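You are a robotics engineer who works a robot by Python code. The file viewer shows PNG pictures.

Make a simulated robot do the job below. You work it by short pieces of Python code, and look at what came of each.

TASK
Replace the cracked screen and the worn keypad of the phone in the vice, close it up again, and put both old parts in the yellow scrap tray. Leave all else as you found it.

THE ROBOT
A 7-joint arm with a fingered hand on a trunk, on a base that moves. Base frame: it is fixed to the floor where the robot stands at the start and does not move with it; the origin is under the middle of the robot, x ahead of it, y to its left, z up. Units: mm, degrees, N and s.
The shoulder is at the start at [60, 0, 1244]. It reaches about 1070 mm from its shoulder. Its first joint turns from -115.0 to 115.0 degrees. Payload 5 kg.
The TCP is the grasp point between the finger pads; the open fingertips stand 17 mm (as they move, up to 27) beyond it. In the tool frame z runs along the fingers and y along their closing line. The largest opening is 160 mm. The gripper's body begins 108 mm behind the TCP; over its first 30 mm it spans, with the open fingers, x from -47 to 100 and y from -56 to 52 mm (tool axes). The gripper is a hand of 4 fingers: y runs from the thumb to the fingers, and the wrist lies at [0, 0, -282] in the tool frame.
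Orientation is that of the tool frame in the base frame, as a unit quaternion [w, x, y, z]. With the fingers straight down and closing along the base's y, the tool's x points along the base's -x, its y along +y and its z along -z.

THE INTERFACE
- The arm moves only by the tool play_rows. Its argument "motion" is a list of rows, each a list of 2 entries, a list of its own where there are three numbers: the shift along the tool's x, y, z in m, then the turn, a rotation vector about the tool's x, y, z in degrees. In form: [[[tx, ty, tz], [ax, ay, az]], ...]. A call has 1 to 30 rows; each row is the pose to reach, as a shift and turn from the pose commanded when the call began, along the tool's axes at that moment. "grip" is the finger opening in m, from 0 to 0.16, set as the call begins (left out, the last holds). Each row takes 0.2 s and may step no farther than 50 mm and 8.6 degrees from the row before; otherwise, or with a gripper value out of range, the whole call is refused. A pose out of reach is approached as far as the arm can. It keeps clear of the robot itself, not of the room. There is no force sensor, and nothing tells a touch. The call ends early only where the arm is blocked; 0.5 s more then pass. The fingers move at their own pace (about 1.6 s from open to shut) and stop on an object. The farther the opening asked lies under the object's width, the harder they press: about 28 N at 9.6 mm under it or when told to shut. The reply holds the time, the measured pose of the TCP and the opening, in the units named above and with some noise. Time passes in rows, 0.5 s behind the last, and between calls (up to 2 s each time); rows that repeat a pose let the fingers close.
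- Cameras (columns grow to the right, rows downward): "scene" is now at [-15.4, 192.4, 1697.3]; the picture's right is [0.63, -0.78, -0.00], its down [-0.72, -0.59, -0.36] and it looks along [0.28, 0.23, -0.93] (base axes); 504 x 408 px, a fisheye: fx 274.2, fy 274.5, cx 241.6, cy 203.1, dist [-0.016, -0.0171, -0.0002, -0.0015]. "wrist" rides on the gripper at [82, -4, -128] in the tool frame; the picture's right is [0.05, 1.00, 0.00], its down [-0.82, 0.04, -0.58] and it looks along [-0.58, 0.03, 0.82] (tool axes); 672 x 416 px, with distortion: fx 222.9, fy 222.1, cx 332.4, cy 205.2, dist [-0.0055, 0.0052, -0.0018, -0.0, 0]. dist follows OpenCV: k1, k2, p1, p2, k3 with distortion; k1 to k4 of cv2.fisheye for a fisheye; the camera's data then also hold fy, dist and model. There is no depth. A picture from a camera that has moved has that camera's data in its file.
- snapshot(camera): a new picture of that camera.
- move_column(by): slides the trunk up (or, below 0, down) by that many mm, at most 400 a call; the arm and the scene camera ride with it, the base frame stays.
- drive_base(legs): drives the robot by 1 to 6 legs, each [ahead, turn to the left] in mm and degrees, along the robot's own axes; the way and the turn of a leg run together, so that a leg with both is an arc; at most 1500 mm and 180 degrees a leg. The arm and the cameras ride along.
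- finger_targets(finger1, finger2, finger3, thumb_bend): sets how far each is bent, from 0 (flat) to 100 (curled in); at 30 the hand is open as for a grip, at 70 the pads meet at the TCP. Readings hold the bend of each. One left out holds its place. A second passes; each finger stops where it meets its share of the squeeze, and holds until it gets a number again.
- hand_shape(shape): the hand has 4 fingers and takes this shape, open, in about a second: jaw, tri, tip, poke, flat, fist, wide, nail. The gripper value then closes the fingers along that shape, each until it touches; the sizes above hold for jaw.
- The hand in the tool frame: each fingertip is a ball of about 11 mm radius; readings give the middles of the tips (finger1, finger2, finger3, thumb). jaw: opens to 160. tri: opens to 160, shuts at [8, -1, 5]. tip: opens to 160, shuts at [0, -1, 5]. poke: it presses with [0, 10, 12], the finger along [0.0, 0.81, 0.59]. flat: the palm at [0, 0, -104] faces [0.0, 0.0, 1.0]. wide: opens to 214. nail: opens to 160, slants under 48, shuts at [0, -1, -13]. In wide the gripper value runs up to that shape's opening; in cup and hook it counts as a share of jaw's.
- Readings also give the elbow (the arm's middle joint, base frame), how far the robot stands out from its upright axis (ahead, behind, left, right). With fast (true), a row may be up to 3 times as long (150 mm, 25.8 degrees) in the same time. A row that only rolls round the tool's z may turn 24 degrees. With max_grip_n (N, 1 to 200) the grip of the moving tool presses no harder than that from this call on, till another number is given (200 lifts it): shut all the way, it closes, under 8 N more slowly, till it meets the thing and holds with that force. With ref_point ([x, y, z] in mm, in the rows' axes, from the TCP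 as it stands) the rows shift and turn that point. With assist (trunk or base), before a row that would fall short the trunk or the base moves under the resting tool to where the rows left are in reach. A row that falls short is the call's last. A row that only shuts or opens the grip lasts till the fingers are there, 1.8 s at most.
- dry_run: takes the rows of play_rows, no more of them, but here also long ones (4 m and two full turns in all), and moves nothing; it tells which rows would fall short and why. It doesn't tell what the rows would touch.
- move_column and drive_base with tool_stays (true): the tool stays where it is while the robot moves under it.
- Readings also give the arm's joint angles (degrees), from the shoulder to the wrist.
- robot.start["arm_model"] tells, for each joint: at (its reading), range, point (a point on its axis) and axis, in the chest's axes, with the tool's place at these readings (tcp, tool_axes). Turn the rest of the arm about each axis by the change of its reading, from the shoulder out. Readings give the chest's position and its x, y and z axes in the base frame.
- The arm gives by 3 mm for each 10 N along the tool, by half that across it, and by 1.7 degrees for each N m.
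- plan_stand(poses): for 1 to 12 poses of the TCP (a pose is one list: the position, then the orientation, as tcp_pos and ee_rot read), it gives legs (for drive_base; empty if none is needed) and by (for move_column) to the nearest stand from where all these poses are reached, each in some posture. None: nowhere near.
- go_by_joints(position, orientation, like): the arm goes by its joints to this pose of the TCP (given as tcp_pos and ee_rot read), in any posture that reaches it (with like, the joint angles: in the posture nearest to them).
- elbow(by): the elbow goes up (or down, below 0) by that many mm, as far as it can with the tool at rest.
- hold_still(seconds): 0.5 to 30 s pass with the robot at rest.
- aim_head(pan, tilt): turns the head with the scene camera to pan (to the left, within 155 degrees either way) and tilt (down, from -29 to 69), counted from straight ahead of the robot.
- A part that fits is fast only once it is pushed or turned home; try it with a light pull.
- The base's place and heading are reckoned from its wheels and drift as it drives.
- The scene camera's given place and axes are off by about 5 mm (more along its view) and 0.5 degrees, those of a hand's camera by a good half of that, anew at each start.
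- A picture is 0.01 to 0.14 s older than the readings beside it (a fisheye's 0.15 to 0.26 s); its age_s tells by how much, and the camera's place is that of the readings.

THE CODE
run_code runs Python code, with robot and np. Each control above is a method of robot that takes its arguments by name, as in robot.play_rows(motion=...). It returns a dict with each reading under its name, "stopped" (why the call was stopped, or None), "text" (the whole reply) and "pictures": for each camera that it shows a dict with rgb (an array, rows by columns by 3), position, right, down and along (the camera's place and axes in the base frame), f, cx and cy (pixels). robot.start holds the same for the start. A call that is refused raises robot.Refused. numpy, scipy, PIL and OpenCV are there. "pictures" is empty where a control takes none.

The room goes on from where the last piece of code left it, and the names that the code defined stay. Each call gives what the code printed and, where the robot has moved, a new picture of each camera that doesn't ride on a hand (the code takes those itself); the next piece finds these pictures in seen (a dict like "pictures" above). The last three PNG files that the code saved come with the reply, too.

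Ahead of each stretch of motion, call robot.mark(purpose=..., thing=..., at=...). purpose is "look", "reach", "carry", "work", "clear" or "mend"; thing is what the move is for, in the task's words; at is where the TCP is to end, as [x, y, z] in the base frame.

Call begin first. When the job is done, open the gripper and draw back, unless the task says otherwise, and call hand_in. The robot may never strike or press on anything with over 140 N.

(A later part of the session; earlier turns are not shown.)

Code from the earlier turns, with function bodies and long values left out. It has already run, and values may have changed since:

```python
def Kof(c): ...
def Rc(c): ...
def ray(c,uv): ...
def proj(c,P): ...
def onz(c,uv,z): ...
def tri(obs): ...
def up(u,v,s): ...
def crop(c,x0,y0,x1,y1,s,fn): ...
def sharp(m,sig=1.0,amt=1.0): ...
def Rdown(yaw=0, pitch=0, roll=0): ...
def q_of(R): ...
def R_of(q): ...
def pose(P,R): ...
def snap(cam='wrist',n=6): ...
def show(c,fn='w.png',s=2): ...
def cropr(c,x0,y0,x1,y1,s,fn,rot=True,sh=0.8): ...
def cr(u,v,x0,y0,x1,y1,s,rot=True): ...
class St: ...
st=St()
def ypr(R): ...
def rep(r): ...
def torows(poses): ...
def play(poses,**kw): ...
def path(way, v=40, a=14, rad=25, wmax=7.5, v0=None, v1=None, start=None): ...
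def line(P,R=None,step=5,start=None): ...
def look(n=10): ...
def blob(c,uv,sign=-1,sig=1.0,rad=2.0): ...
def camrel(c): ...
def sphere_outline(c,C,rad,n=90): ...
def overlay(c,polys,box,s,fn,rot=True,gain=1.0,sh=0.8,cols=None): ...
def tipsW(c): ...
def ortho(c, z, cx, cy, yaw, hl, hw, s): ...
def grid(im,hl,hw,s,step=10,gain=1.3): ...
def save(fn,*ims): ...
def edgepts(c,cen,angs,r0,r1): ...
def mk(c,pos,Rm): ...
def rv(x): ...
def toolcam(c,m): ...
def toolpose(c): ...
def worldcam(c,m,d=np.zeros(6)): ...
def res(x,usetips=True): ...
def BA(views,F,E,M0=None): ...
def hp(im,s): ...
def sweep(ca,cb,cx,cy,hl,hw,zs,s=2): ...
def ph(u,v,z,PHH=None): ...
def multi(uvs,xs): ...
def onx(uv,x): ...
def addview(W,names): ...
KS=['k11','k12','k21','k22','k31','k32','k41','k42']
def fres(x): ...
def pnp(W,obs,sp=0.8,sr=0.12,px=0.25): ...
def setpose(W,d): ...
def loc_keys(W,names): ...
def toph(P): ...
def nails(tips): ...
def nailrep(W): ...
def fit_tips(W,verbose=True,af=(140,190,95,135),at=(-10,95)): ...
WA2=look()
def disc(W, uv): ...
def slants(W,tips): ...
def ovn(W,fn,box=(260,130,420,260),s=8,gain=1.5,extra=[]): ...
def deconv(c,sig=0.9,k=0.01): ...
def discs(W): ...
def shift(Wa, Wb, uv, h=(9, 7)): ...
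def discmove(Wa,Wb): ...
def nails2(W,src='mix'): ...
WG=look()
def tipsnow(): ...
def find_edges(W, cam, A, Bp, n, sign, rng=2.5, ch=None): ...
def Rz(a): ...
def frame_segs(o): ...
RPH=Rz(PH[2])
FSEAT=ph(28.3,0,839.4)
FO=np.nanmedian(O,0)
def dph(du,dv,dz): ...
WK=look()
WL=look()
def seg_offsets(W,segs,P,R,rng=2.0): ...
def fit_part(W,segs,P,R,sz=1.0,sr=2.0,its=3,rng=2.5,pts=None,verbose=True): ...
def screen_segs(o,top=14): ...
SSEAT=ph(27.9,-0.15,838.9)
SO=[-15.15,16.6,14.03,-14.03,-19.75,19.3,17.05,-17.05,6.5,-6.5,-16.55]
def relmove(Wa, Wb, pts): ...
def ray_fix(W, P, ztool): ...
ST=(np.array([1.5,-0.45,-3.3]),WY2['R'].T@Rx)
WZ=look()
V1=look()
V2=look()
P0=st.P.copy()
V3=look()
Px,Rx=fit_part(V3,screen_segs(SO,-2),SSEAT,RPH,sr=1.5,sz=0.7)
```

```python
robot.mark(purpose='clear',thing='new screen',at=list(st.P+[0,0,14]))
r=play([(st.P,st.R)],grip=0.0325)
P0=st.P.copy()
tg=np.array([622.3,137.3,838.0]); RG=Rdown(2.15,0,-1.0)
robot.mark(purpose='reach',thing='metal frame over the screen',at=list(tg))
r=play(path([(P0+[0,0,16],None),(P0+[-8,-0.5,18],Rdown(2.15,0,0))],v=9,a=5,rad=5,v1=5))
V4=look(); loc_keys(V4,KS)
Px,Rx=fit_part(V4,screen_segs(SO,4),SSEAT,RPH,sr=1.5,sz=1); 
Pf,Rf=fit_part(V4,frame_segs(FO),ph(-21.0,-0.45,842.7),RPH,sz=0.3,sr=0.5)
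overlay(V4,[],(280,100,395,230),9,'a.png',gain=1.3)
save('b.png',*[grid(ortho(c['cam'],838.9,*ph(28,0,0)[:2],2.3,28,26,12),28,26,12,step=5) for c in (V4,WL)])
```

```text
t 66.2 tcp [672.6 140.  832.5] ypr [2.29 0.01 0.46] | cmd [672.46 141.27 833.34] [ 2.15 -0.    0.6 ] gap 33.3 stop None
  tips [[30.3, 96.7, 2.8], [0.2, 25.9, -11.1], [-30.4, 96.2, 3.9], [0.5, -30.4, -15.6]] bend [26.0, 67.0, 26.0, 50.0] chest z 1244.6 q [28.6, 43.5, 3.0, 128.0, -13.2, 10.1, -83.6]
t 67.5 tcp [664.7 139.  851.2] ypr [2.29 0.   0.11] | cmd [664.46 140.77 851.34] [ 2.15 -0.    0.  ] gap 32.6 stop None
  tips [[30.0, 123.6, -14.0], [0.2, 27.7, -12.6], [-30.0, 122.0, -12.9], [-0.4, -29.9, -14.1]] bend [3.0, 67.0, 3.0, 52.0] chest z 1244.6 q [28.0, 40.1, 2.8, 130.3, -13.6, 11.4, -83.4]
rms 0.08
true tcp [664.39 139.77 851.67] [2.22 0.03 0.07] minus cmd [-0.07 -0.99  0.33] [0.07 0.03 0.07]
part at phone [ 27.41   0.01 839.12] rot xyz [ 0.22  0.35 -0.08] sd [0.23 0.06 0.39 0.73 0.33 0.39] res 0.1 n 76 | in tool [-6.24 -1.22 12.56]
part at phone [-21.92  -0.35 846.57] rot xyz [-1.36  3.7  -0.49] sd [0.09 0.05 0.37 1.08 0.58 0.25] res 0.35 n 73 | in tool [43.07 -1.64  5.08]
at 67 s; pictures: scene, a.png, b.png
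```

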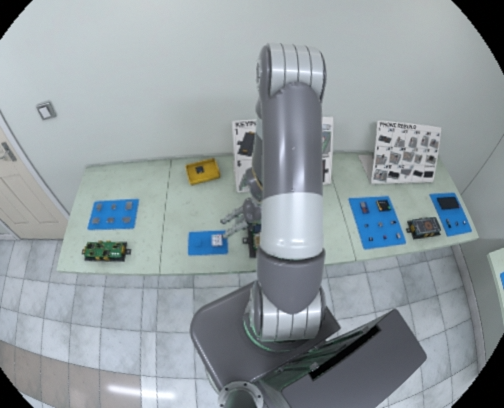

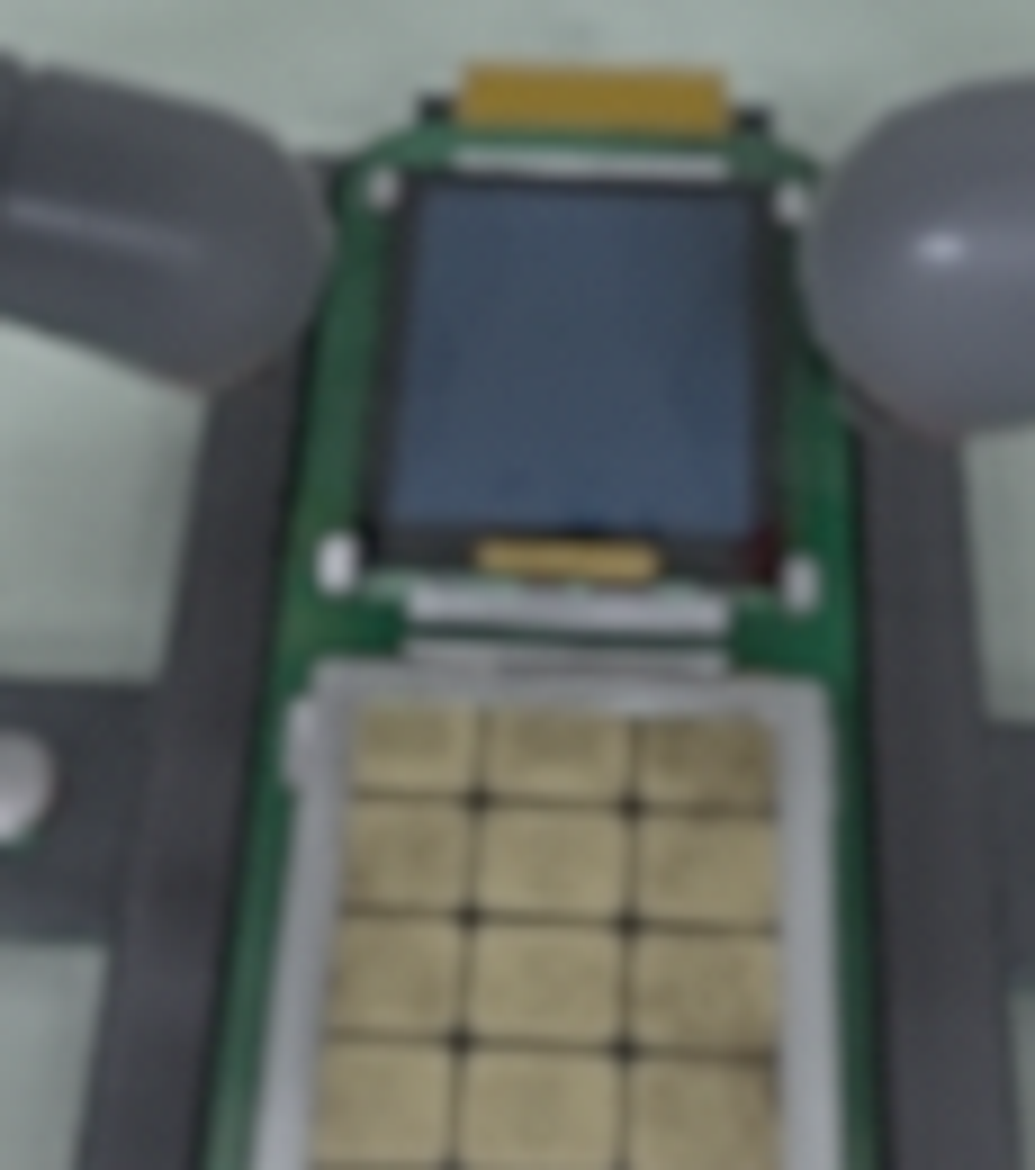

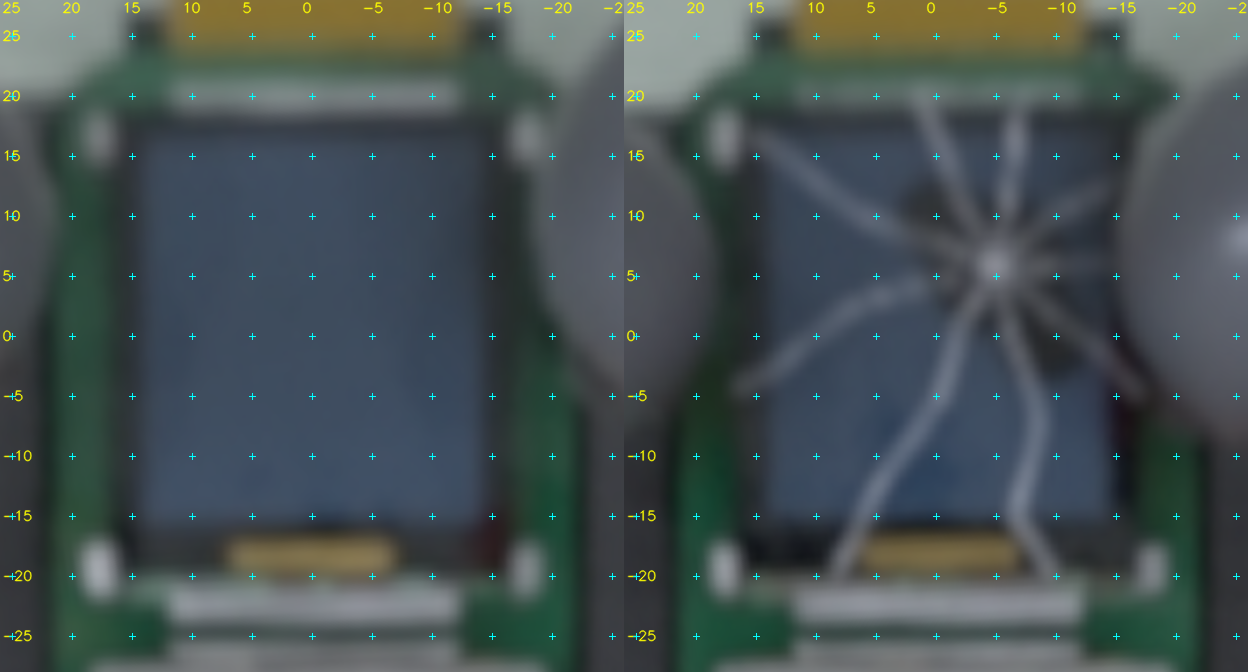

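```python
CH=(-1,-0.6,1.8)
def frame_segs_k(o,top=14):
    un,uf,vl,vr,Un,Uf,Vl,Vr=o
    return [((un,-12,0),(un,12,0),1,CH),((uf,-12,0),(uf,12,0),-1,CH),((-15,vl,0),(top,vl,0),1,CH),((-15,vr,0),(top,vr,0),-1,CH),
            ((Un,-15,0),(Un,15,0),-1,CH),((-13,Vl,0),(min(top,10),Vl,0),-1),((-13,Vr,0),(min(top,10),Vr,0),1)]
for W in (WL,V4): Pf,Rf=fit_part(W,frame_segs_k(FO),ph(-21.0,-0.45,842.7),RPH,sz=0.3,sr=0.5)
save('b.png',*[grid(ortho(c['cam'],842.7,*ph(-21,0,0)[:2],2.3,28,26,12),28,26,12,step=5) for c in (V4,WK)])
```

```text
part at phone [-20.96  -0.51 842.79] rot xyz [ 0.2  -2.36 -0.04] sd [0.04 0.04 0.19 0.53 0.72 0.14] res 0.19 n 89 | in tool [49.41 -2.12 -7.81]
part at phone [-20.87  -0.46 842.71] rot xyz [-0.04 -2.12  0.03] sd [0.05 0.04 0.2  0.47 0.66 0.15] res 0.12 n 89 | in tool [42.03 -1.75  8.94]
at 67 s; pictures: b.png
```

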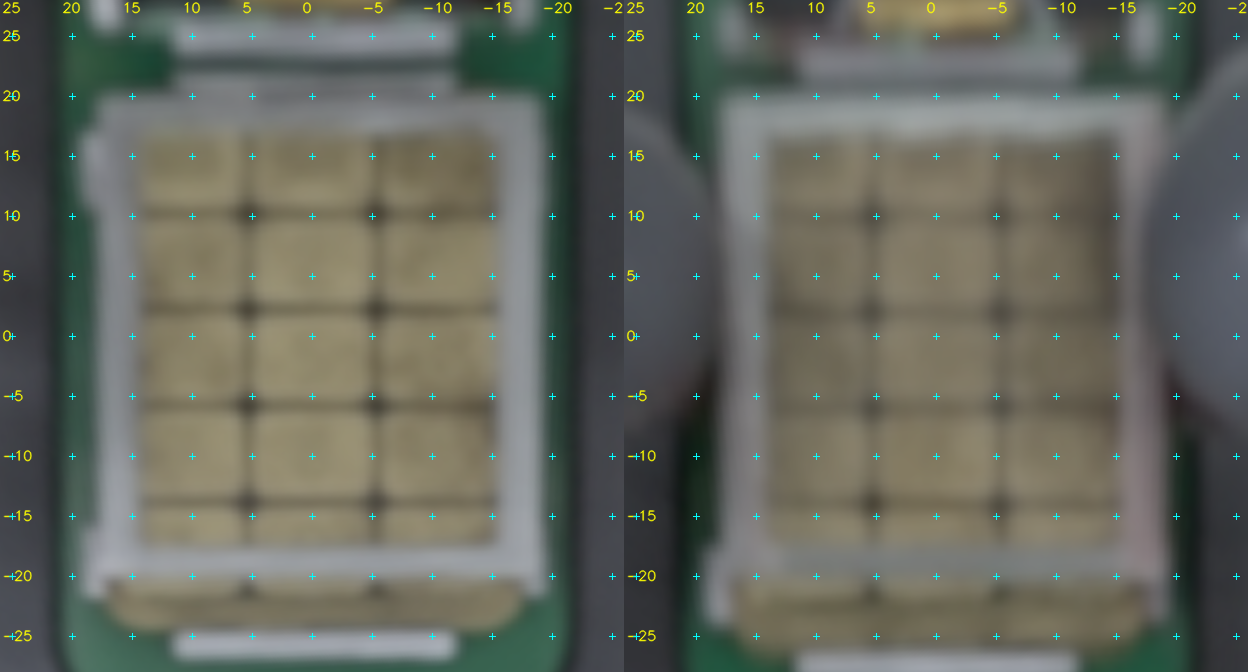

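```python
tg=np.array([622.4,137.6,837.8])
ps=path([(tg+[0,0,15],RG),(tg+[0,0,4],RG)],v=14,a=5,rad=6,v0=5); ps+=line(tg,step=2,start=ps[-1])
r=play(ps)
V5=look(); loc_keys(V5,KS[:6]); nails2(V5); print(V5['R'].T@(ph(-20.95,-0.47,842.7)-V5['P']))
ovn(V5,'a.png')
```

```text
t 69.4 tcp [622.4 138.4 838.4] ypr [ 2.29 -0.14 -1.03] | cmd [622.4 137.6 837.8] [ 2.15 -0.   -1.  ] gap 32.6 stop None
  tips [[30.3, 123.3, -15.0], [0.2, 27.7, -12.6], [-30.0, 122.0, -12.9], [-0.4, -29.9, -14.1]] bend [2.0, 67.0, 3.0, 52.0] chest z 1244.6 q [24.4, 41.0, -0.6, 136.1, -12.3, 3.5, -79.5]
rms 0.12
true tcp [623.12 136.73 837.76] [ 2.26 -0.12 -0.99] minus cmd [ 0.72 -0.87 -0.04] [ 0.11 -0.12  0.01]
centres [  0.   27.7 -12.6] [  0.   -29.58 -14.18] nails tool [ 0.   22.7  -2.25] [  0.   -23.58  -1.38]
   nails phone [-20.18  22.58 839.62] [-20.21 -23.71 839.55]
[ 0.76 -0.4  -4.93]
at 69 s; pictures: scene, a.png
```

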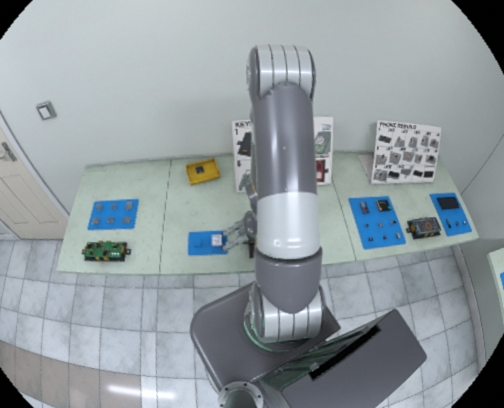

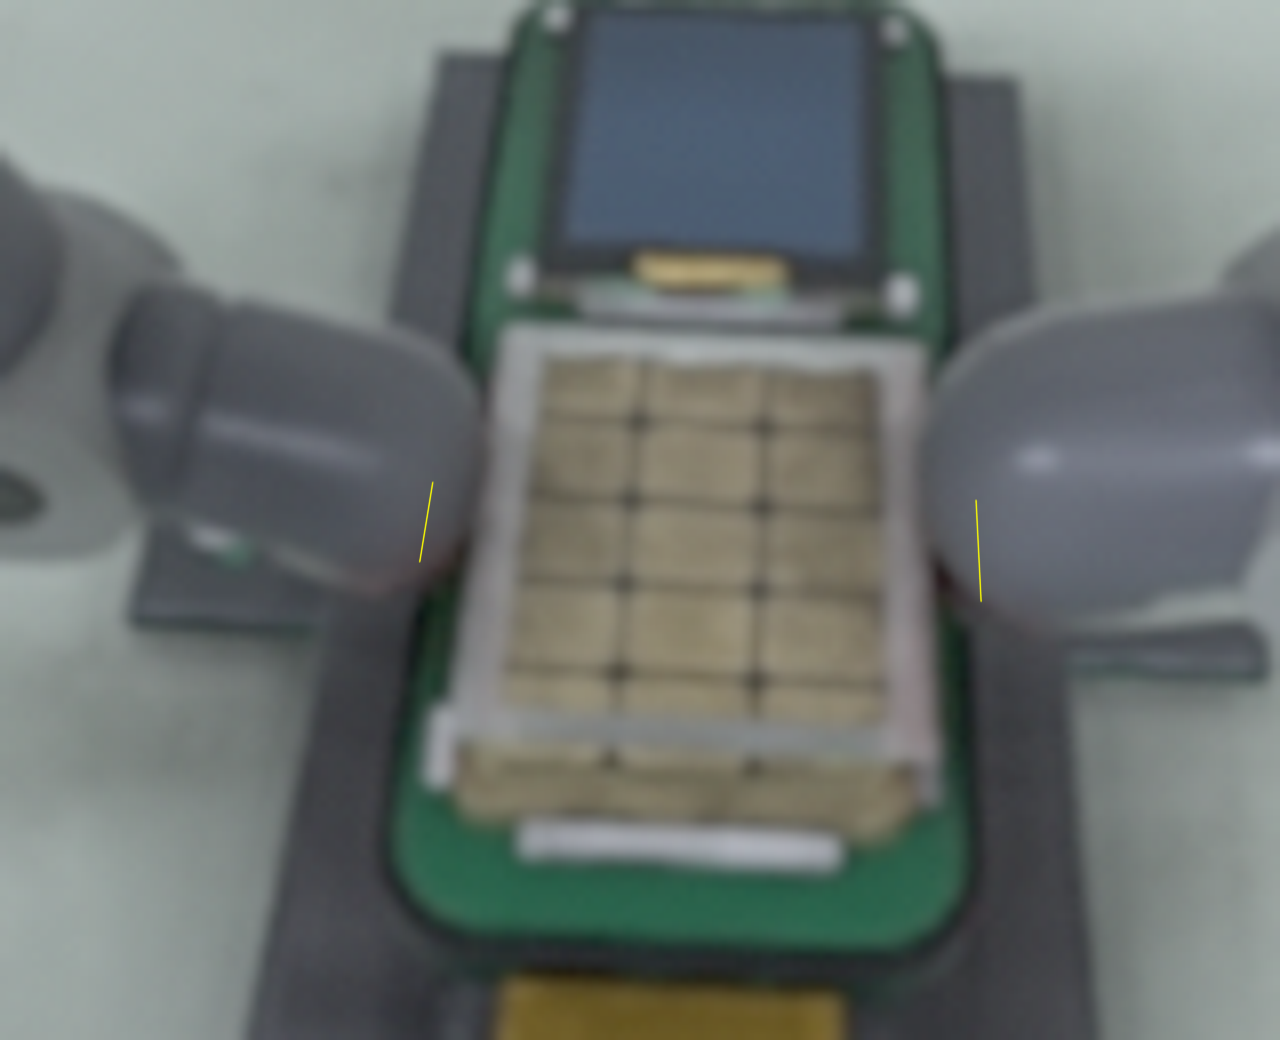

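```python
r=play([(st.P,st.R)],grip=0.0,max_grip_n=7)
V6=look(); loc_keys(V6,KS[:6]); nails2(V6)
P0=st.P.copy()
robot.mark(purpose='carry',thing='metal frame over the screen',at=[672.2,140.5,835])
r=play([(P0+[0,0,z],st.R) for z in (0.8,2,4,7,10)])
V7=look(); loc_keys(V7,KS[:6]); nails2(V7)
Pf,Rf=fit_part(V7,frame_segs(FO),ph(-20.95,-0.47,842.7)+V7['P']-V6['P'],RPH)
ovn(V7,'a.png',extra=V7['polys'])
```

```text
t 70.5 tcp [622.4 138.4 838.6] ypr [ 2.29 -0.02 -0.92] | cmd [622.4 137.6 837.8] [ 2.15 -0.   -1.  ] gap 28.6 stop None
  tips [[29.9, 114.0, -5.6], [-0.3, 23.7, -12.4], [-30.6, 111.1, -4.4], [0.6, -28.2, -14.6]] bend [10.0, 69.0, 13.0, 53.0] chest z 1244.6 q [24.4, 40.9, -0.6, 136.1, -12.4, 3.6, -79.5]
rms 0.11
true tcp [623.1  137.01 838.05] [ 2.26 -0.05 -0.93] minus cmd [ 0.7  -0.59  0.25] [ 0.11 -0.05  0.07]
centres [  0.   23.7 -12.4] [  0.   -27.64 -14.41] nails tool [ 0.   18.7  -2.05] [  0.   -21.64  -1.61]
   nails phone [-20.2   18.85 839.79] [-20.23 -21.49 840.  ]
t 71.9 tcp [622.6 137.6 849.5] ypr [ 2.29 -0.02 -0.92] | cmd [622.4 137.6 847.8] [ 2.15 -0.   -1.  ] gap 26.8 stop None
  tips [[30.5, 94.8, 5.2], [0.0, 24.2, -11.2], [-29.7, 94.9, 4.6], [-0.9, -27.1, -14.4]] bend [26.0, 69.0, 26.0, 53.0] chest z 1244.6 q [24.7, 39.0, -0.2, 136.8, -12.8, 5.0, -79.8]
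rms 0.2
true tcp [623.03 137.13 848.2 ] [ 2.27 -0.01 -0.96] minus cmd [ 0.63 -0.47  0.4 ] [ 0.12 -0.01  0.04]
centres [  0.   24.2 -11.2] [  0.   -27.17 -14.44] nails tool [ 0.   19.2  -0.85] [  0.   -21.17  -1.64]
   nails phone [-20.27  19.45 848.73] [-20.29 -20.9  850.19]
part at phone [-21.4   -0.36 852.84] rot xyz [-1.74 -0.33 -0.55] sd [0.15 0.04 0.25 0.56 0.26 0.25] res 0.13 n 91 | in tool [ 1.12 -0.67 -4.63]
at 72 s; pictures: scene, a.png
```

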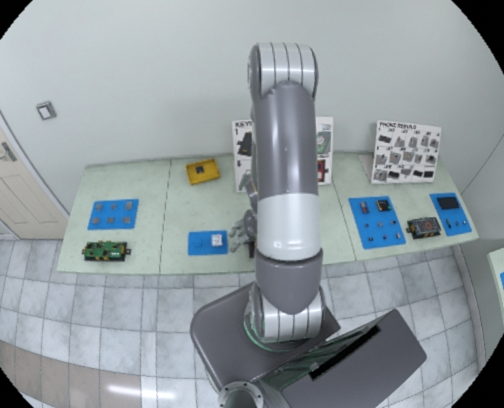

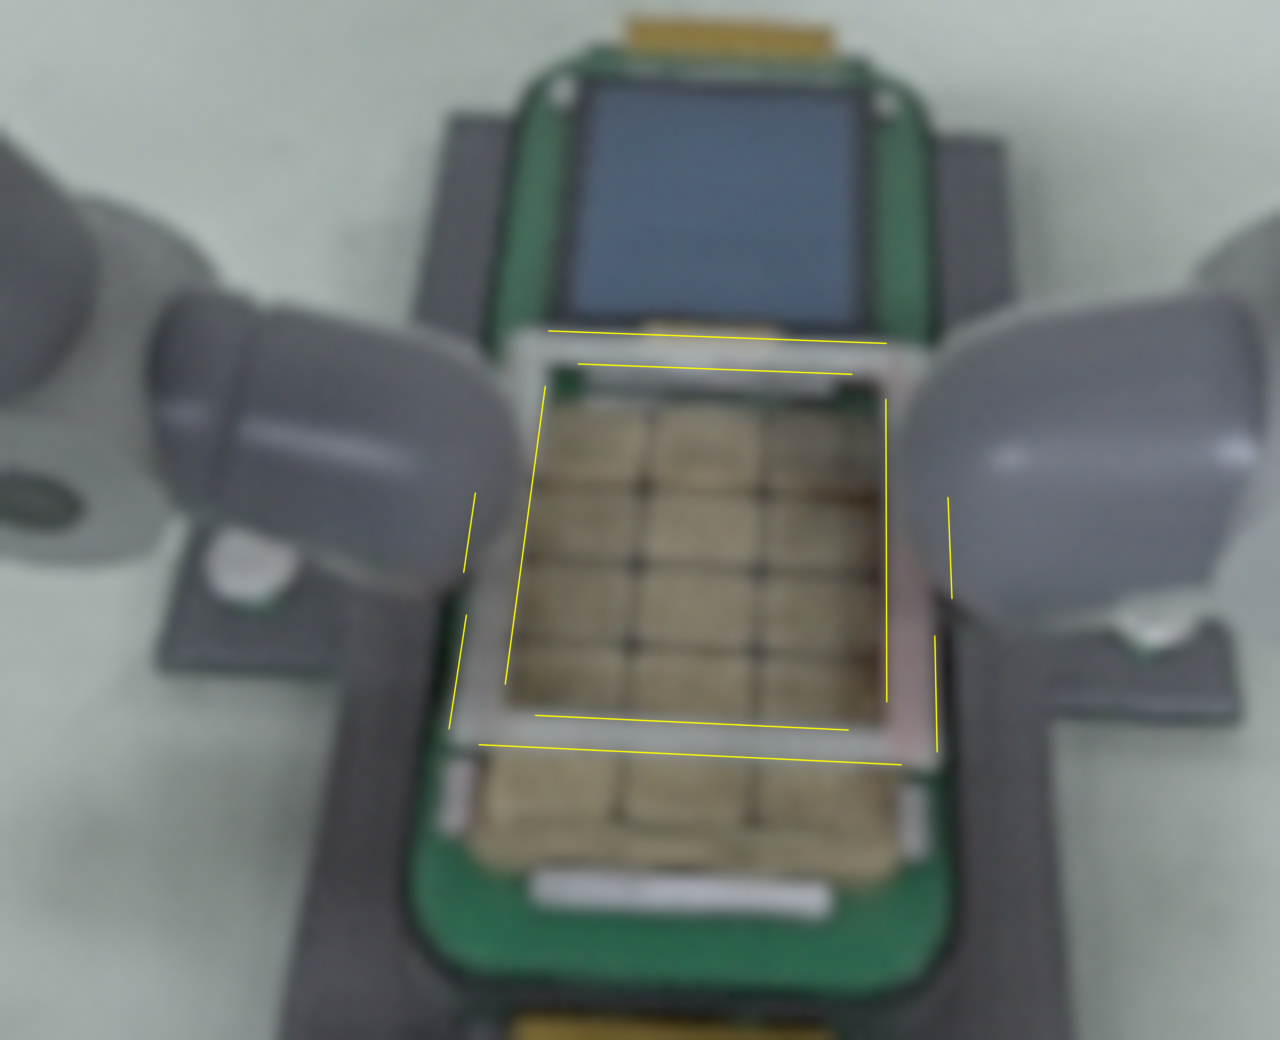

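```python
FT=(V7['R'].T@(Pf-V7['P']),V7['R'].T@Rf)
RF=Rdown(2.4,0,0.3); tg=st.P+dph(49.9,0.4,-7.3)
r=play(path([(tg+[-2,0,8],RF),(tg,RF)],v=14,a=5,rad=7,v1=1.2))
V8=look(); loc_keys(V8,KS); nails2(V8)
Pf,Rf=fit_part(V8,frame_segs(FO),V8['P']+V8['R']@FT[0],V8['R']@FT[1]); print(ray_fix(V8,Pf,-4.3))
overlay(V8,V8['polys'],(280,150,395,240),11,'a.png',gain=1.4)
```

```text
t 73.7 tcp [673.4 138.3 840. ] ypr [ 2.18 -0.11  0.  ] | cmd [672.24 140.   840.5 ] [2.4 0.  0.3] gap 26.7 stop None
  tips [[30.5, 94.8, 5.2], [0.0, 24.2, -11.2], [-30.2, 93.8, 4.0], [-0.9, -27.1, -14.4]] bend [26.0, 69.0, 27.0, 53.0] chest z 1244.6 q [28.3, 42.5, 2.9, 128.2, -14.7, 11.1, -82.4]
rms 0.08
true tcp [672.62 138.89 839.28] [ 2.12 -0.13 -0.02] minus cmd [ 0.38 -1.11 -1.22] [-0.28 -0.13 -0.32]
centres [  0.    23.8  -11.01] [  0.  -27.1 -14.4] nails tool [ 0.   18.8  -0.66] [  0.  -21.1  -1.6]
   nails phone [ 29.41  18.82 839.93] [ 29.28 -21.08 840.88]
part at phone [ 28.33  -0.59 843.39] rot xyz [-0.8   0.18 -0.41] sd [0.16 0.04 0.25 0.61 0.27 0.25] res 0.14 n 90 | in tool [ 1.03 -0.61 -4.11]
(array([ 1.15, -0.62, -4.3 ]), array([ 28.21,  -0.6 , 843.58]))
at 74 s; pictures: scene, a.png
```

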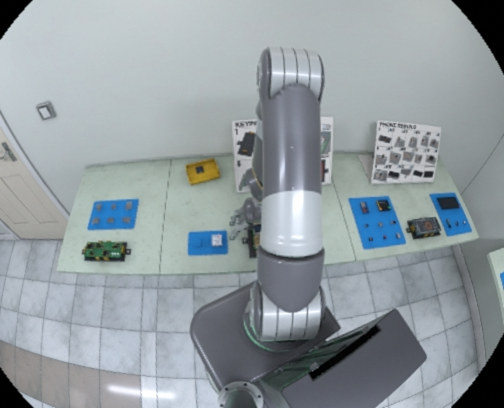

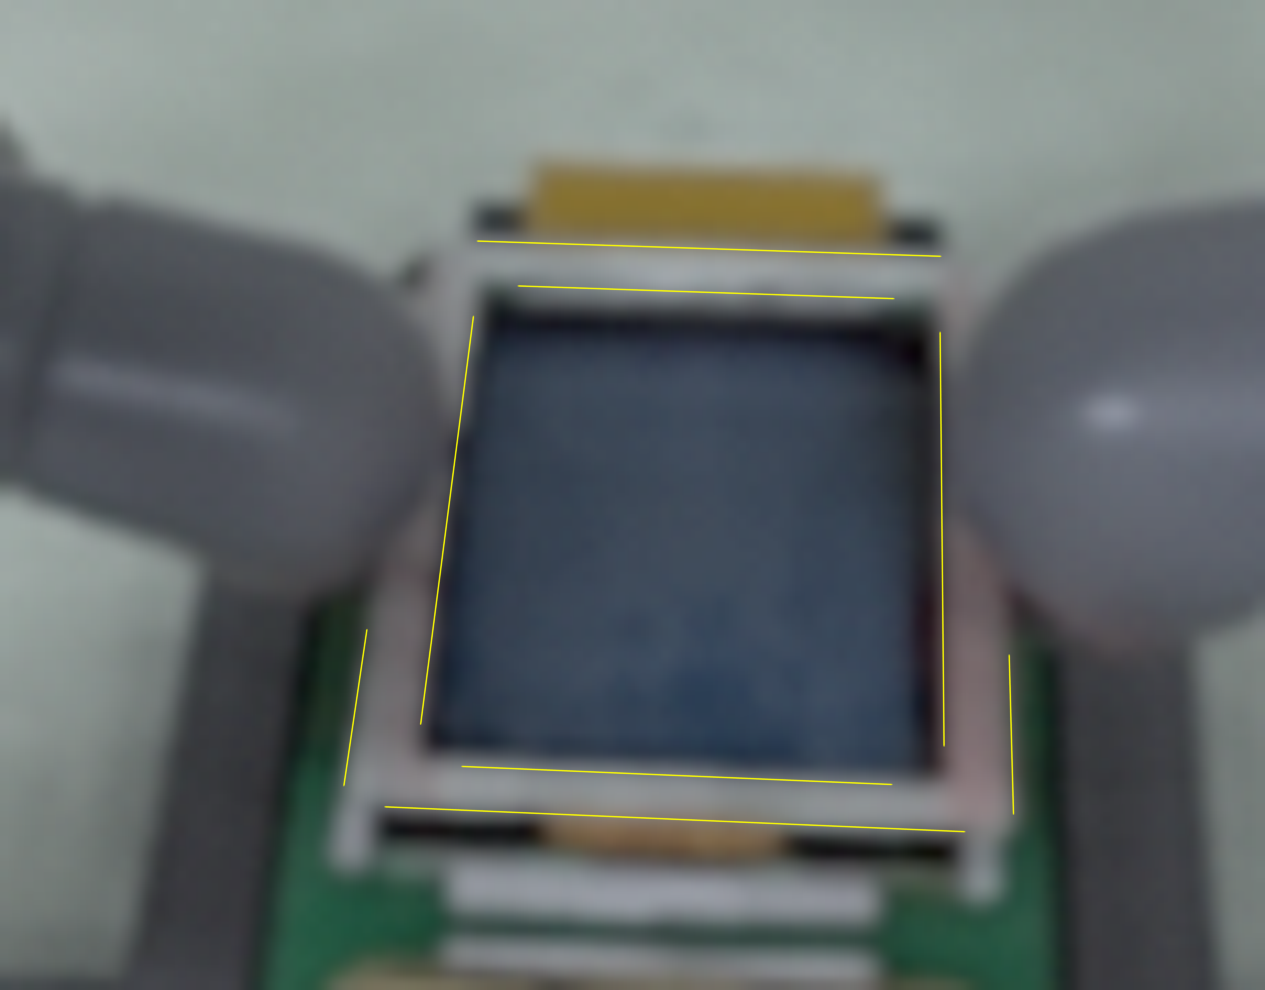

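```python
P0=st.P.copy(); RF=Rdown(2.7,0,0.7)
r=play([(P0+dph(0,0.65,-0.3),RF),(P0+dph(0,0.65,-1.2),RF),(P0+dph(0,0.65,-2.4),RF),(P0+dph(0,0.65,-3.6),RF),(P0+dph(0,0.65,-4.8),RF)])
V9=look(); loc_keys(V9,KS); nails2(V9); discmove(V8,V9)
Pf,Rf=fit_part(V9,frame_segs(FO),FSEAT,RPH)
overlay(V9,V9['polys'],(280,150,395,240),11,'a.png',gain=1.4); overlay(WG,[],(280,150,395,240),11,'b.png',gain=1.4)
```

```text
t 75.0 tcp [672.1 139.5 834.8] ypr [ 2.64 -0.1   0.46] | cmd [672.22 140.65 835.7 ] [ 2.7 -0.   0.7] gap 26.8 stop None
  tips [[30.5, 94.8, 5.2], [0.0, 24.2, -11.2], [-30.2, 93.8, 4.0], [-0.9, -27.1, -14.4]] bend [26.0, 68.0, 27.0, 53.0] chest z 1244.6 q [29.2, 43.1, 3.5, 128.1, -14.9, 10.6, -82.8]
rms 0.08
true tcp [671.86 139.57 835.28] [ 2.67 -0.11  0.47] minus cmd [-0.36 -1.09 -0.42] [-0.03 -0.11 -0.23]
centres [  0.    23.57 -11.21] [  0.   -27.24 -13.82] nails tool [ 0.   18.57 -0.86] [  0.   -21.24  -1.02]
   nails phone [ 28.49  19.28 836.3 ] [ 28.74 -20.53 836.13]
   finger disc [ 10.7   48.34 -19.74] moved [0.   0.12 0.04]
   thumb disc [ 13.16 -50.09 -20.73] moved [ 0.    0.14 -0.07]
part at phone [ 27.71   0.16 839.9 ] rot xyz [-1.12  0.28 -0.11] sd [0.17 0.05 0.28 0.58 0.27 0.23] res 0.17 n 86 | in tool [ 0.91 -0.51 -4.62]
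at 75 s; pictures: scene, a.png, b.png
```

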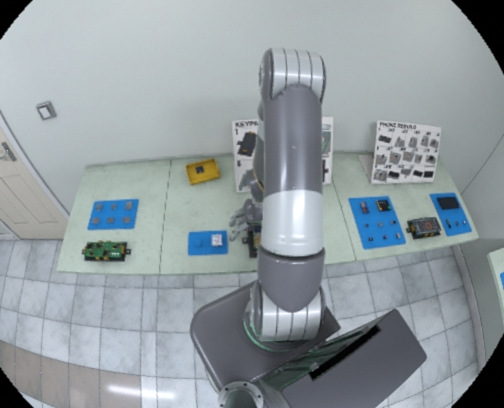

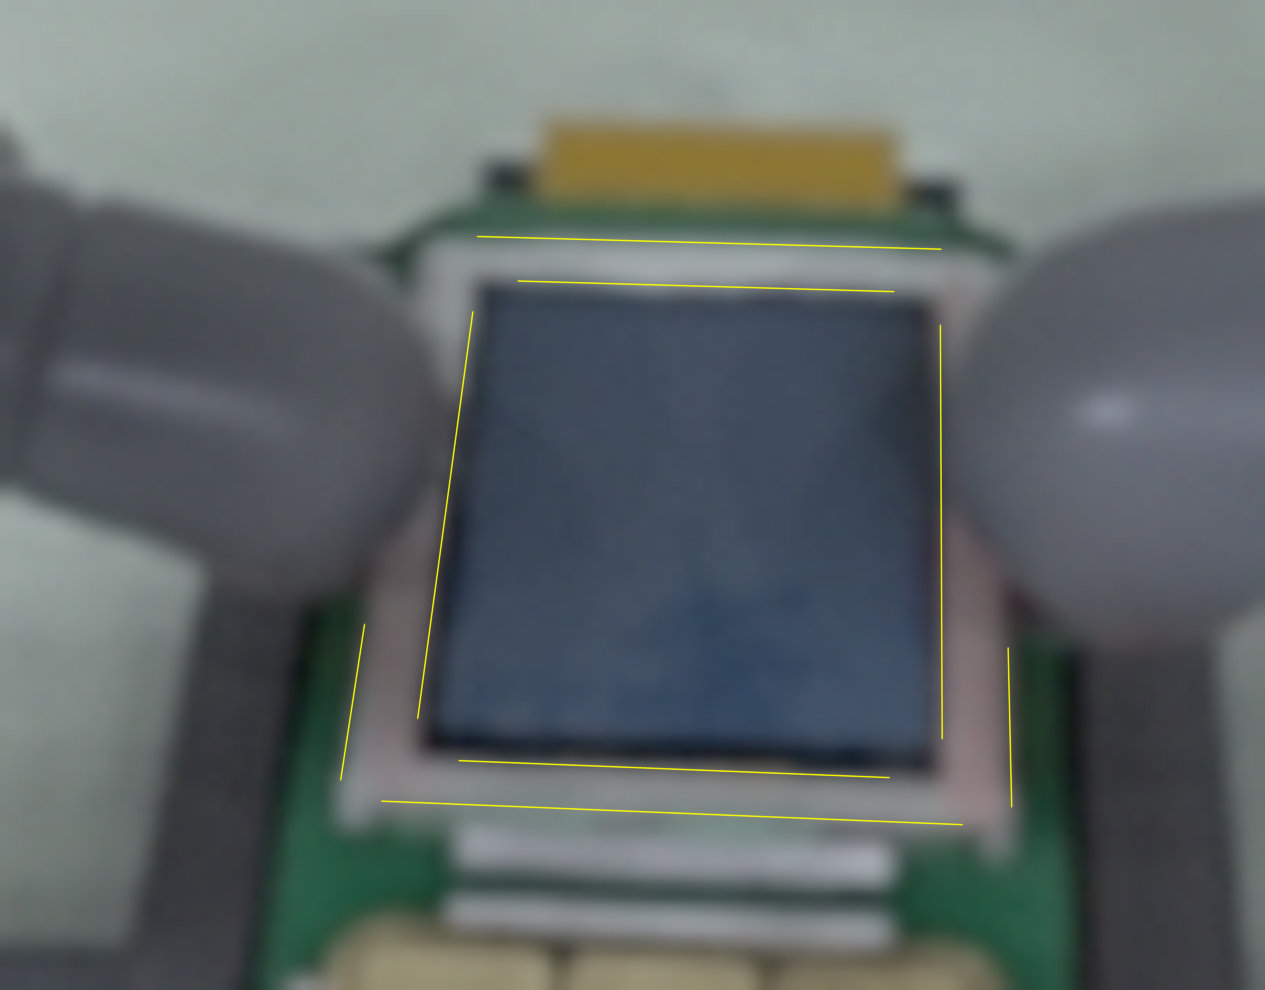

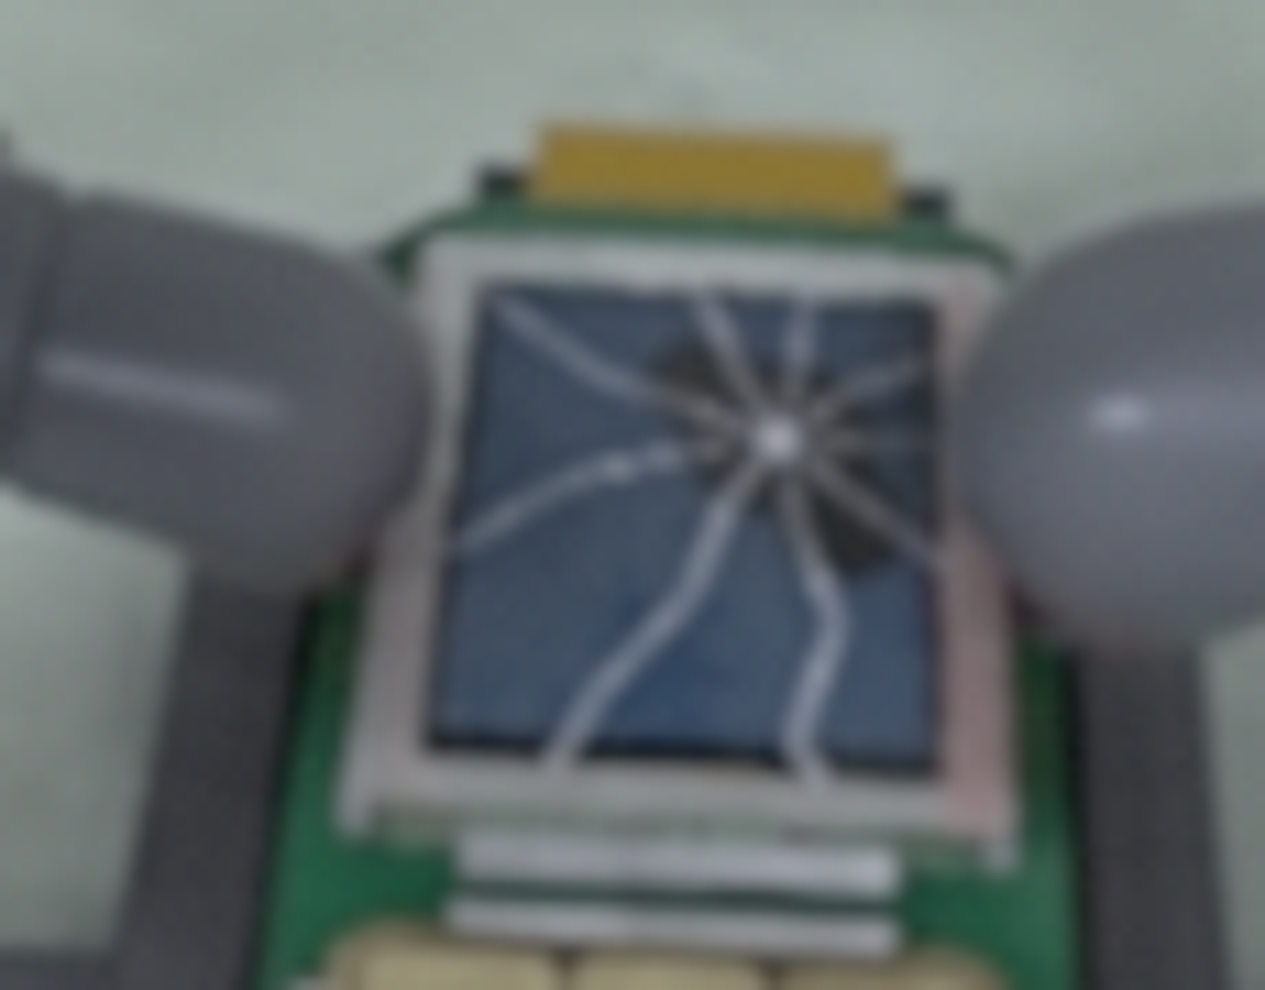

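```python
P0=st.P.copy()
robot.mark(purpose='work',thing='metal frame over the screen',at=list(P0+[0,0,-1]))
r=play([(P0+dph(0.3,0,-0.5),st.R),(P0+dph(0.4,0,-1.6),st.R),(P0+dph(0.4,0,-3.0),st.R),(P0+dph(0.4,0,-4.2),st.R)])
VA=look(); loc_keys(VA,KS); nails2(VA); discmove(V9,VA)
Pf,Rf=fit_part(VA,frame_segs(FO),FSEAT,RPH)
overlay(VA,VA['polys'],(280,150,395,240),11,'a.png',gain=1.4)
```

```text
t 76.1 tcp [672.  141.  834.5] ypr [2.64 0.01 0.34] | cmd [672.62 140.67 831.5 ] [ 2.7 -0.   0.7] gap 28.2 stop None
  tips [[30.5, 94.8, 5.2], [-0.8, 23.6, -12.2], [-30.2, 93.8, 4.0], [-0.9, -27.1, -14.4]] bend [26.0, 69.0, 27.0, 53.0] chest z 1243.5 q [29.0, 43.3, 3.4, 128.0, -14.9, 10.3, -82.7]
rms 0.09
true tcp [672.18 139.65 834.4 ] [ 2.64 -0.01  0.38] minus cmd [-0.43 -1.02  2.9 ] [-0.06 -0.01 -0.32]
centres [  0.    23.22 -12.12] [  0.   -27.26 -13.94] nails tool [ 0.   18.22 -1.77] [  0.   -21.26  -1.14]
   nails phone [ 28.83  19.   836.29] [ 29.06 -20.48 835.4 ]
   finger disc [ 10.7   48.35 -19.71] moved [ 0.    0.24 -0.17]
   thumb disc [ 13.16 -49.88 -20.74] moved [ 0.   -0.39 -0.16]
part at phone [ 28.19   0.15 839.48] rot xyz [-0.64  0.53 -0.02] sd [0.16 0.04 0.27 0.54 0.25 0.23] res 0.13 n 93 | in tool [ 0.76 -0.6  -5.08]
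at 76 s; pictures: scene, a.png
```

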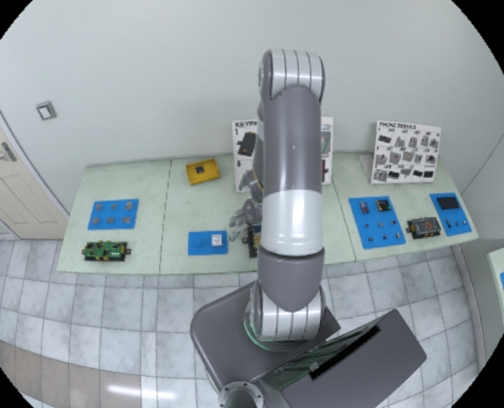

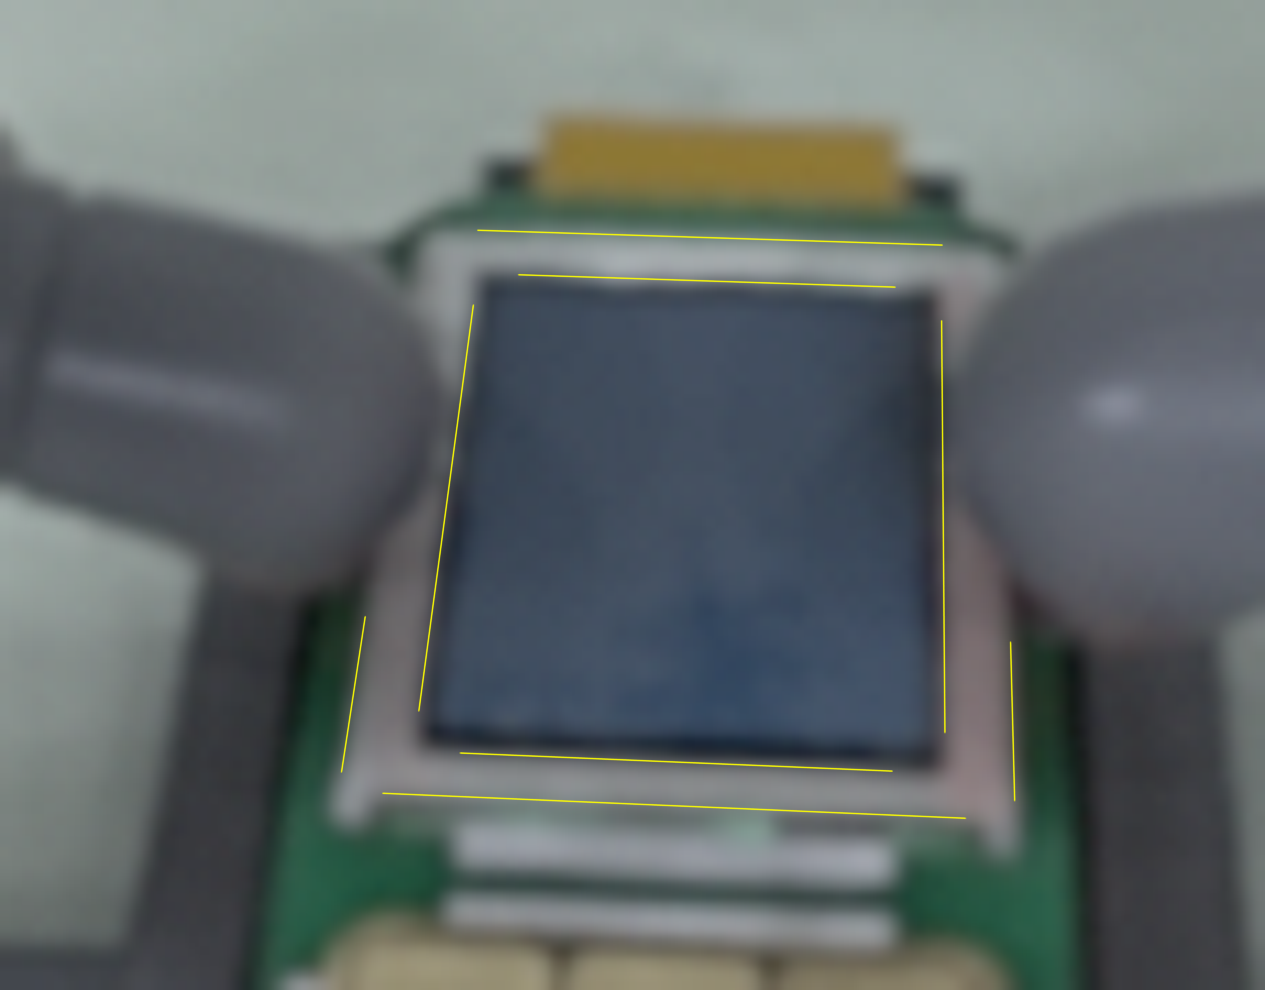

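```python
P0=st.P.copy()
robot.mark(purpose='clear',thing='metal frame over the screen',at=[672.4,140.7,843])
r=play([(P0+[0,0,2],st.R),(P0+[0,0,3.5],st.R),(P0+[0,0,3.8],st.R),(P0+[0,0,4.2],st.R),(P0+[0,0,6],st.R),(P0+[0,0,9],st.R),(np.array([672.2,140.8,843.]),Rdown(2.4,0,0))],grip=0.0325)
VB=look(); loc_keys(VB,KS); nails2(VB)
Pf,Rf=fit_part(VB,frame_segs(FO),FSEAT,RPH)
robot.mark(purpose='work',thing='metal frame over the screen',at=[672.2,140.8,838])
P0=st.P.copy()
r=play([(P0+[0,0,z],st.R) for z in (0,-0.3,-0.8,-1.8,-3.5,-5.5,-7.5,-9.5,-11)],grip=0.021,max_grip_n=200)
VC=look(); loc_keys(VC,KS); nails2(VC)
Pf,Rf=fit_part(VC,frame_segs(FO),FSEAT,RPH)
overlay(VC,VC['polys'],(280,150,395,240),11,'a.png',gain=1.4)
```

```text
t 77.8 tcp [673.6 139.4 843.7] ypr [ 2.75 -0.    0.  ] | cmd [672.2 140.8 843. ] [ 2.4 -0.   0. ] gap 32.8 stop None
  tips [[30.3, 120.5, -10.7], [0.2, 27.0, -11.4], [-30.3, 125.3, -15.1], [0.3, -30.7, -14.3]] bend [4.0, 67.0, 1.0, 51.0] chest z 1243.7 q [28.5, 42.0, 3.2, 128.4, -15.2, 11.5, -82.6]
rms 0.08
true tcp [672.58 139.69 842.76] [ 2.67 -0.05  0.04] minus cmd [ 0.38 -1.11 -0.24] [ 0.27 -0.05  0.04]
centres [  0.   27.  -11.4] [  0.   -30.27 -13.97] nails tool [ 0.   22.   -1.05] [  0.   -24.27  -1.17]
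   nails phone [ 29.19  22.81 843.83] [ 29.49 -23.46 843.92]
part at phone [ 28.21   0.16 839.77] rot xyz [-0.12 -0.13  0.2 ] sd [0.15 0.04 0.27 0.57 0.27 0.21] res 0.09 n 93 | in tool [ 1.13 -0.64  2.99]
t 80.5 tcp [674.5 140.6 838.1] ypr [ 2.75 -0.   -0.11] | cmd [672.2 140.8 832. ] [ 2.4 -0.   0. ] gap 22.8 stop None
  tips [[30.6, 124.2, -14.9], [0.3, 21.3, -12.7], [-30.3, 125.3, -15.1], [-0.2, -23.4, -14.6]] bend [2.0, 71.0, 1.0, 55.0] chest z 1243.8 q [28.1, 43.0, 2.8, 128.0, -15.1, 10.8, -82.1]
rms 0.08
true tcp [672.96 140.01 836.78] [ 2.69 -0.06 -0.1 ] minus cmd [ 0.76 -0.79  4.78] [ 0.29 -0.06 -0.1 ]
centres [  0.    20.82 -12.6 ] [  0.   -23.2  -14.31] nails tool [ 0.   15.82 -2.25] [  0.   -17.2   -1.51]
   nails phone [ 29.63  16.94 839.  ] [ 29.85 -16.08 838.32]
part at phone [ 27.71  -0.06 840.38] rot xyz [-2.19  0.54 -1.  ] sd [0.24 0.1  0.4  0.9  0.33 0.48] res 0.18 n 80 | in tool [ 2.03 -1.17 -3.59]
at 81 s; pictures: scene, a.png
```

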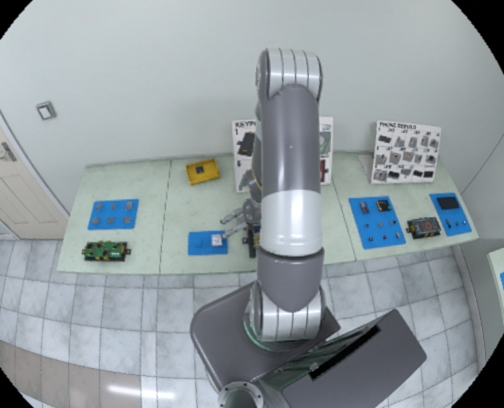

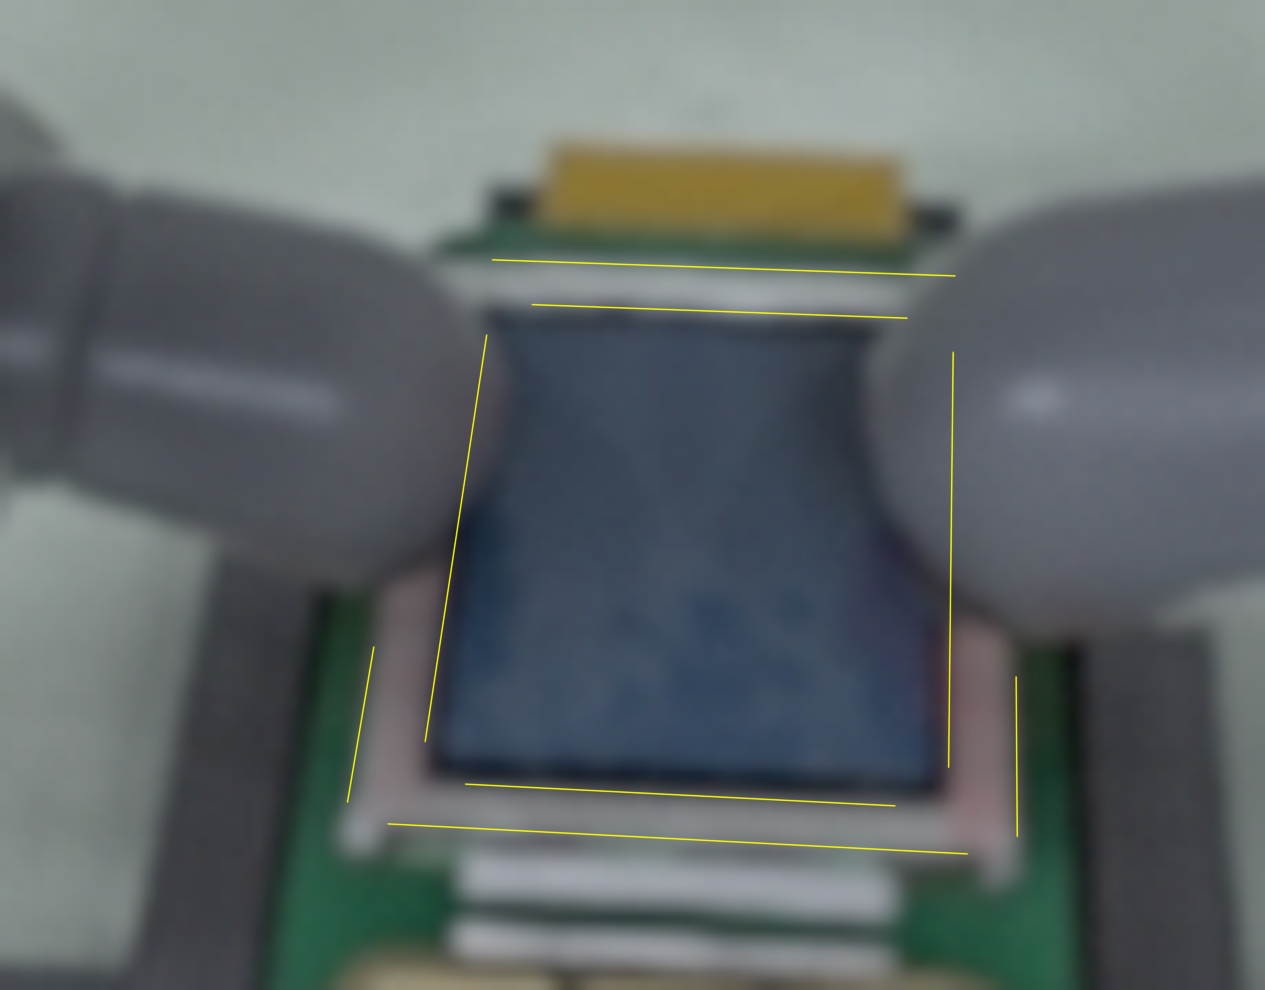

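```python
P0=st.P.copy(); RK=Rdown(2.15,0,0); tg=np.array([621.2,138.3,837.0])
robot.mark(purpose='clear',thing='metal frame over the screen',at=list(P0+[0,0,16]))
r=play([(P0+[0,0,z],st.R) for z in (3,7,12,18)])
VD=look(); loc_keys(VD,KS); Pf,Rf=fit_part(VD,frame_segs(FO),FSEAT,RPH)
robot.mark(purpose='reach',thing='worn keypad',at=list(tg))
ps=path([(P0+[-4,0,22],RK),(tg+[0,0,17],RK),(tg+[0,0,4],RK)],v=13,a=5,rad=7); ps+=line(tg,step=2,start=ps[-1])
r=play(ps,grip=0.0325)
VE=look(); loc_keys(VE,KS); nails2(VE); Pf,Rf=fit_part(VE,frame_segs(FO),FSEAT,RPH)
KSEAT=ph(-21.7,-0.05,842.1); print(VE['R'].T@(KSEAT-VE['P']))
ovn(VE,'a.png',box=(260,130,420,280),s=7)
save('b.png',*[grid(ortho(c['cam'],839.4,*ph(28,0,0)[:2],2.3,28,26,10),28,26,10,step=5) for c in (WA2,VB,VE)])
```

```text
t 81.7 tcp [672.9 140.5 851. ] ypr [ 2.75 -0.    0.  ] | cmd [672.2 140.8 850. ] [ 2.4 -0.   0. ] gap 20.6 stop None
  tips [[30.6, 124.2, -14.9], [0.6, 21.2, -11.7], [-30.3, 125.3, -15.1], [-0.1, -22.5, -13.8]] bend [2.0, 70.0, 1.0, 56.0] chest z 1243.4 q [28.8, 40.7, 3.5, 129.0, -15.5, 12.4, -82.7]
rms 0.07
true tcp [671.58 139.68 850.53] [ 2.7  -0.1   0.01] minus cmd [-0.62 -1.12  0.53] [ 0.3  -0.1   0.01]
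part at phone [ 28.23   0.17 839.61] rot xyz [-0.06 -0.01  0.21] sd [0.18 0.05 0.33 0.75 0.31 0.31] res 0.11 n 86 | in tool [ 0.09 -0.67 10.92]
t 83.9 tcp [622.6 136.4 837.4] ypr [ 2.29 -0.    0.  ] | cmd [621.2 138.3 837. ] [ 2.15 -0.    0.  ] gap 30.9 stop None
  tips [[30.6, 124.2, -14.9], [-0.1, 26.6, -11.3], [-30.3, 125.3, -15.1], [0.3, -29.6, -13.8]] bend [2.0, 67.0, 1.0, 52.0] chest z 1243.4 q [26.6, 40.9, 1.0, 136.3, -14.0, 3.5, -78.8]
rms 0.11
true tcp [621.86 137.67 837.42] [ 2.19 -0.05 -0.  ] minus cmd [ 0.66 -0.63  0.42] [ 0.04 -0.05 -0.  ]
centres [  0.    26.13 -11.6 ] [  0.   -29.11 -14.13] nails tool [ 0.   21.13 -1.25] [  0.   -23.11  -1.33]
   nails phone [-21.39  21.96 838.67] [-21.47 -22.28 838.76]
part at phone [ 28.27   0.2  839.12] rot xyz [0.13 0.15 0.33] sd [0.31 0.05 0.31 0.49 0.22 0.25] res 0.13 n 93 | in tool [-49.7   -0.53  -1.75]
[ 0.27 -0.88 -4.68]
at 84 s; pictures: scene, a.png, b.png
```

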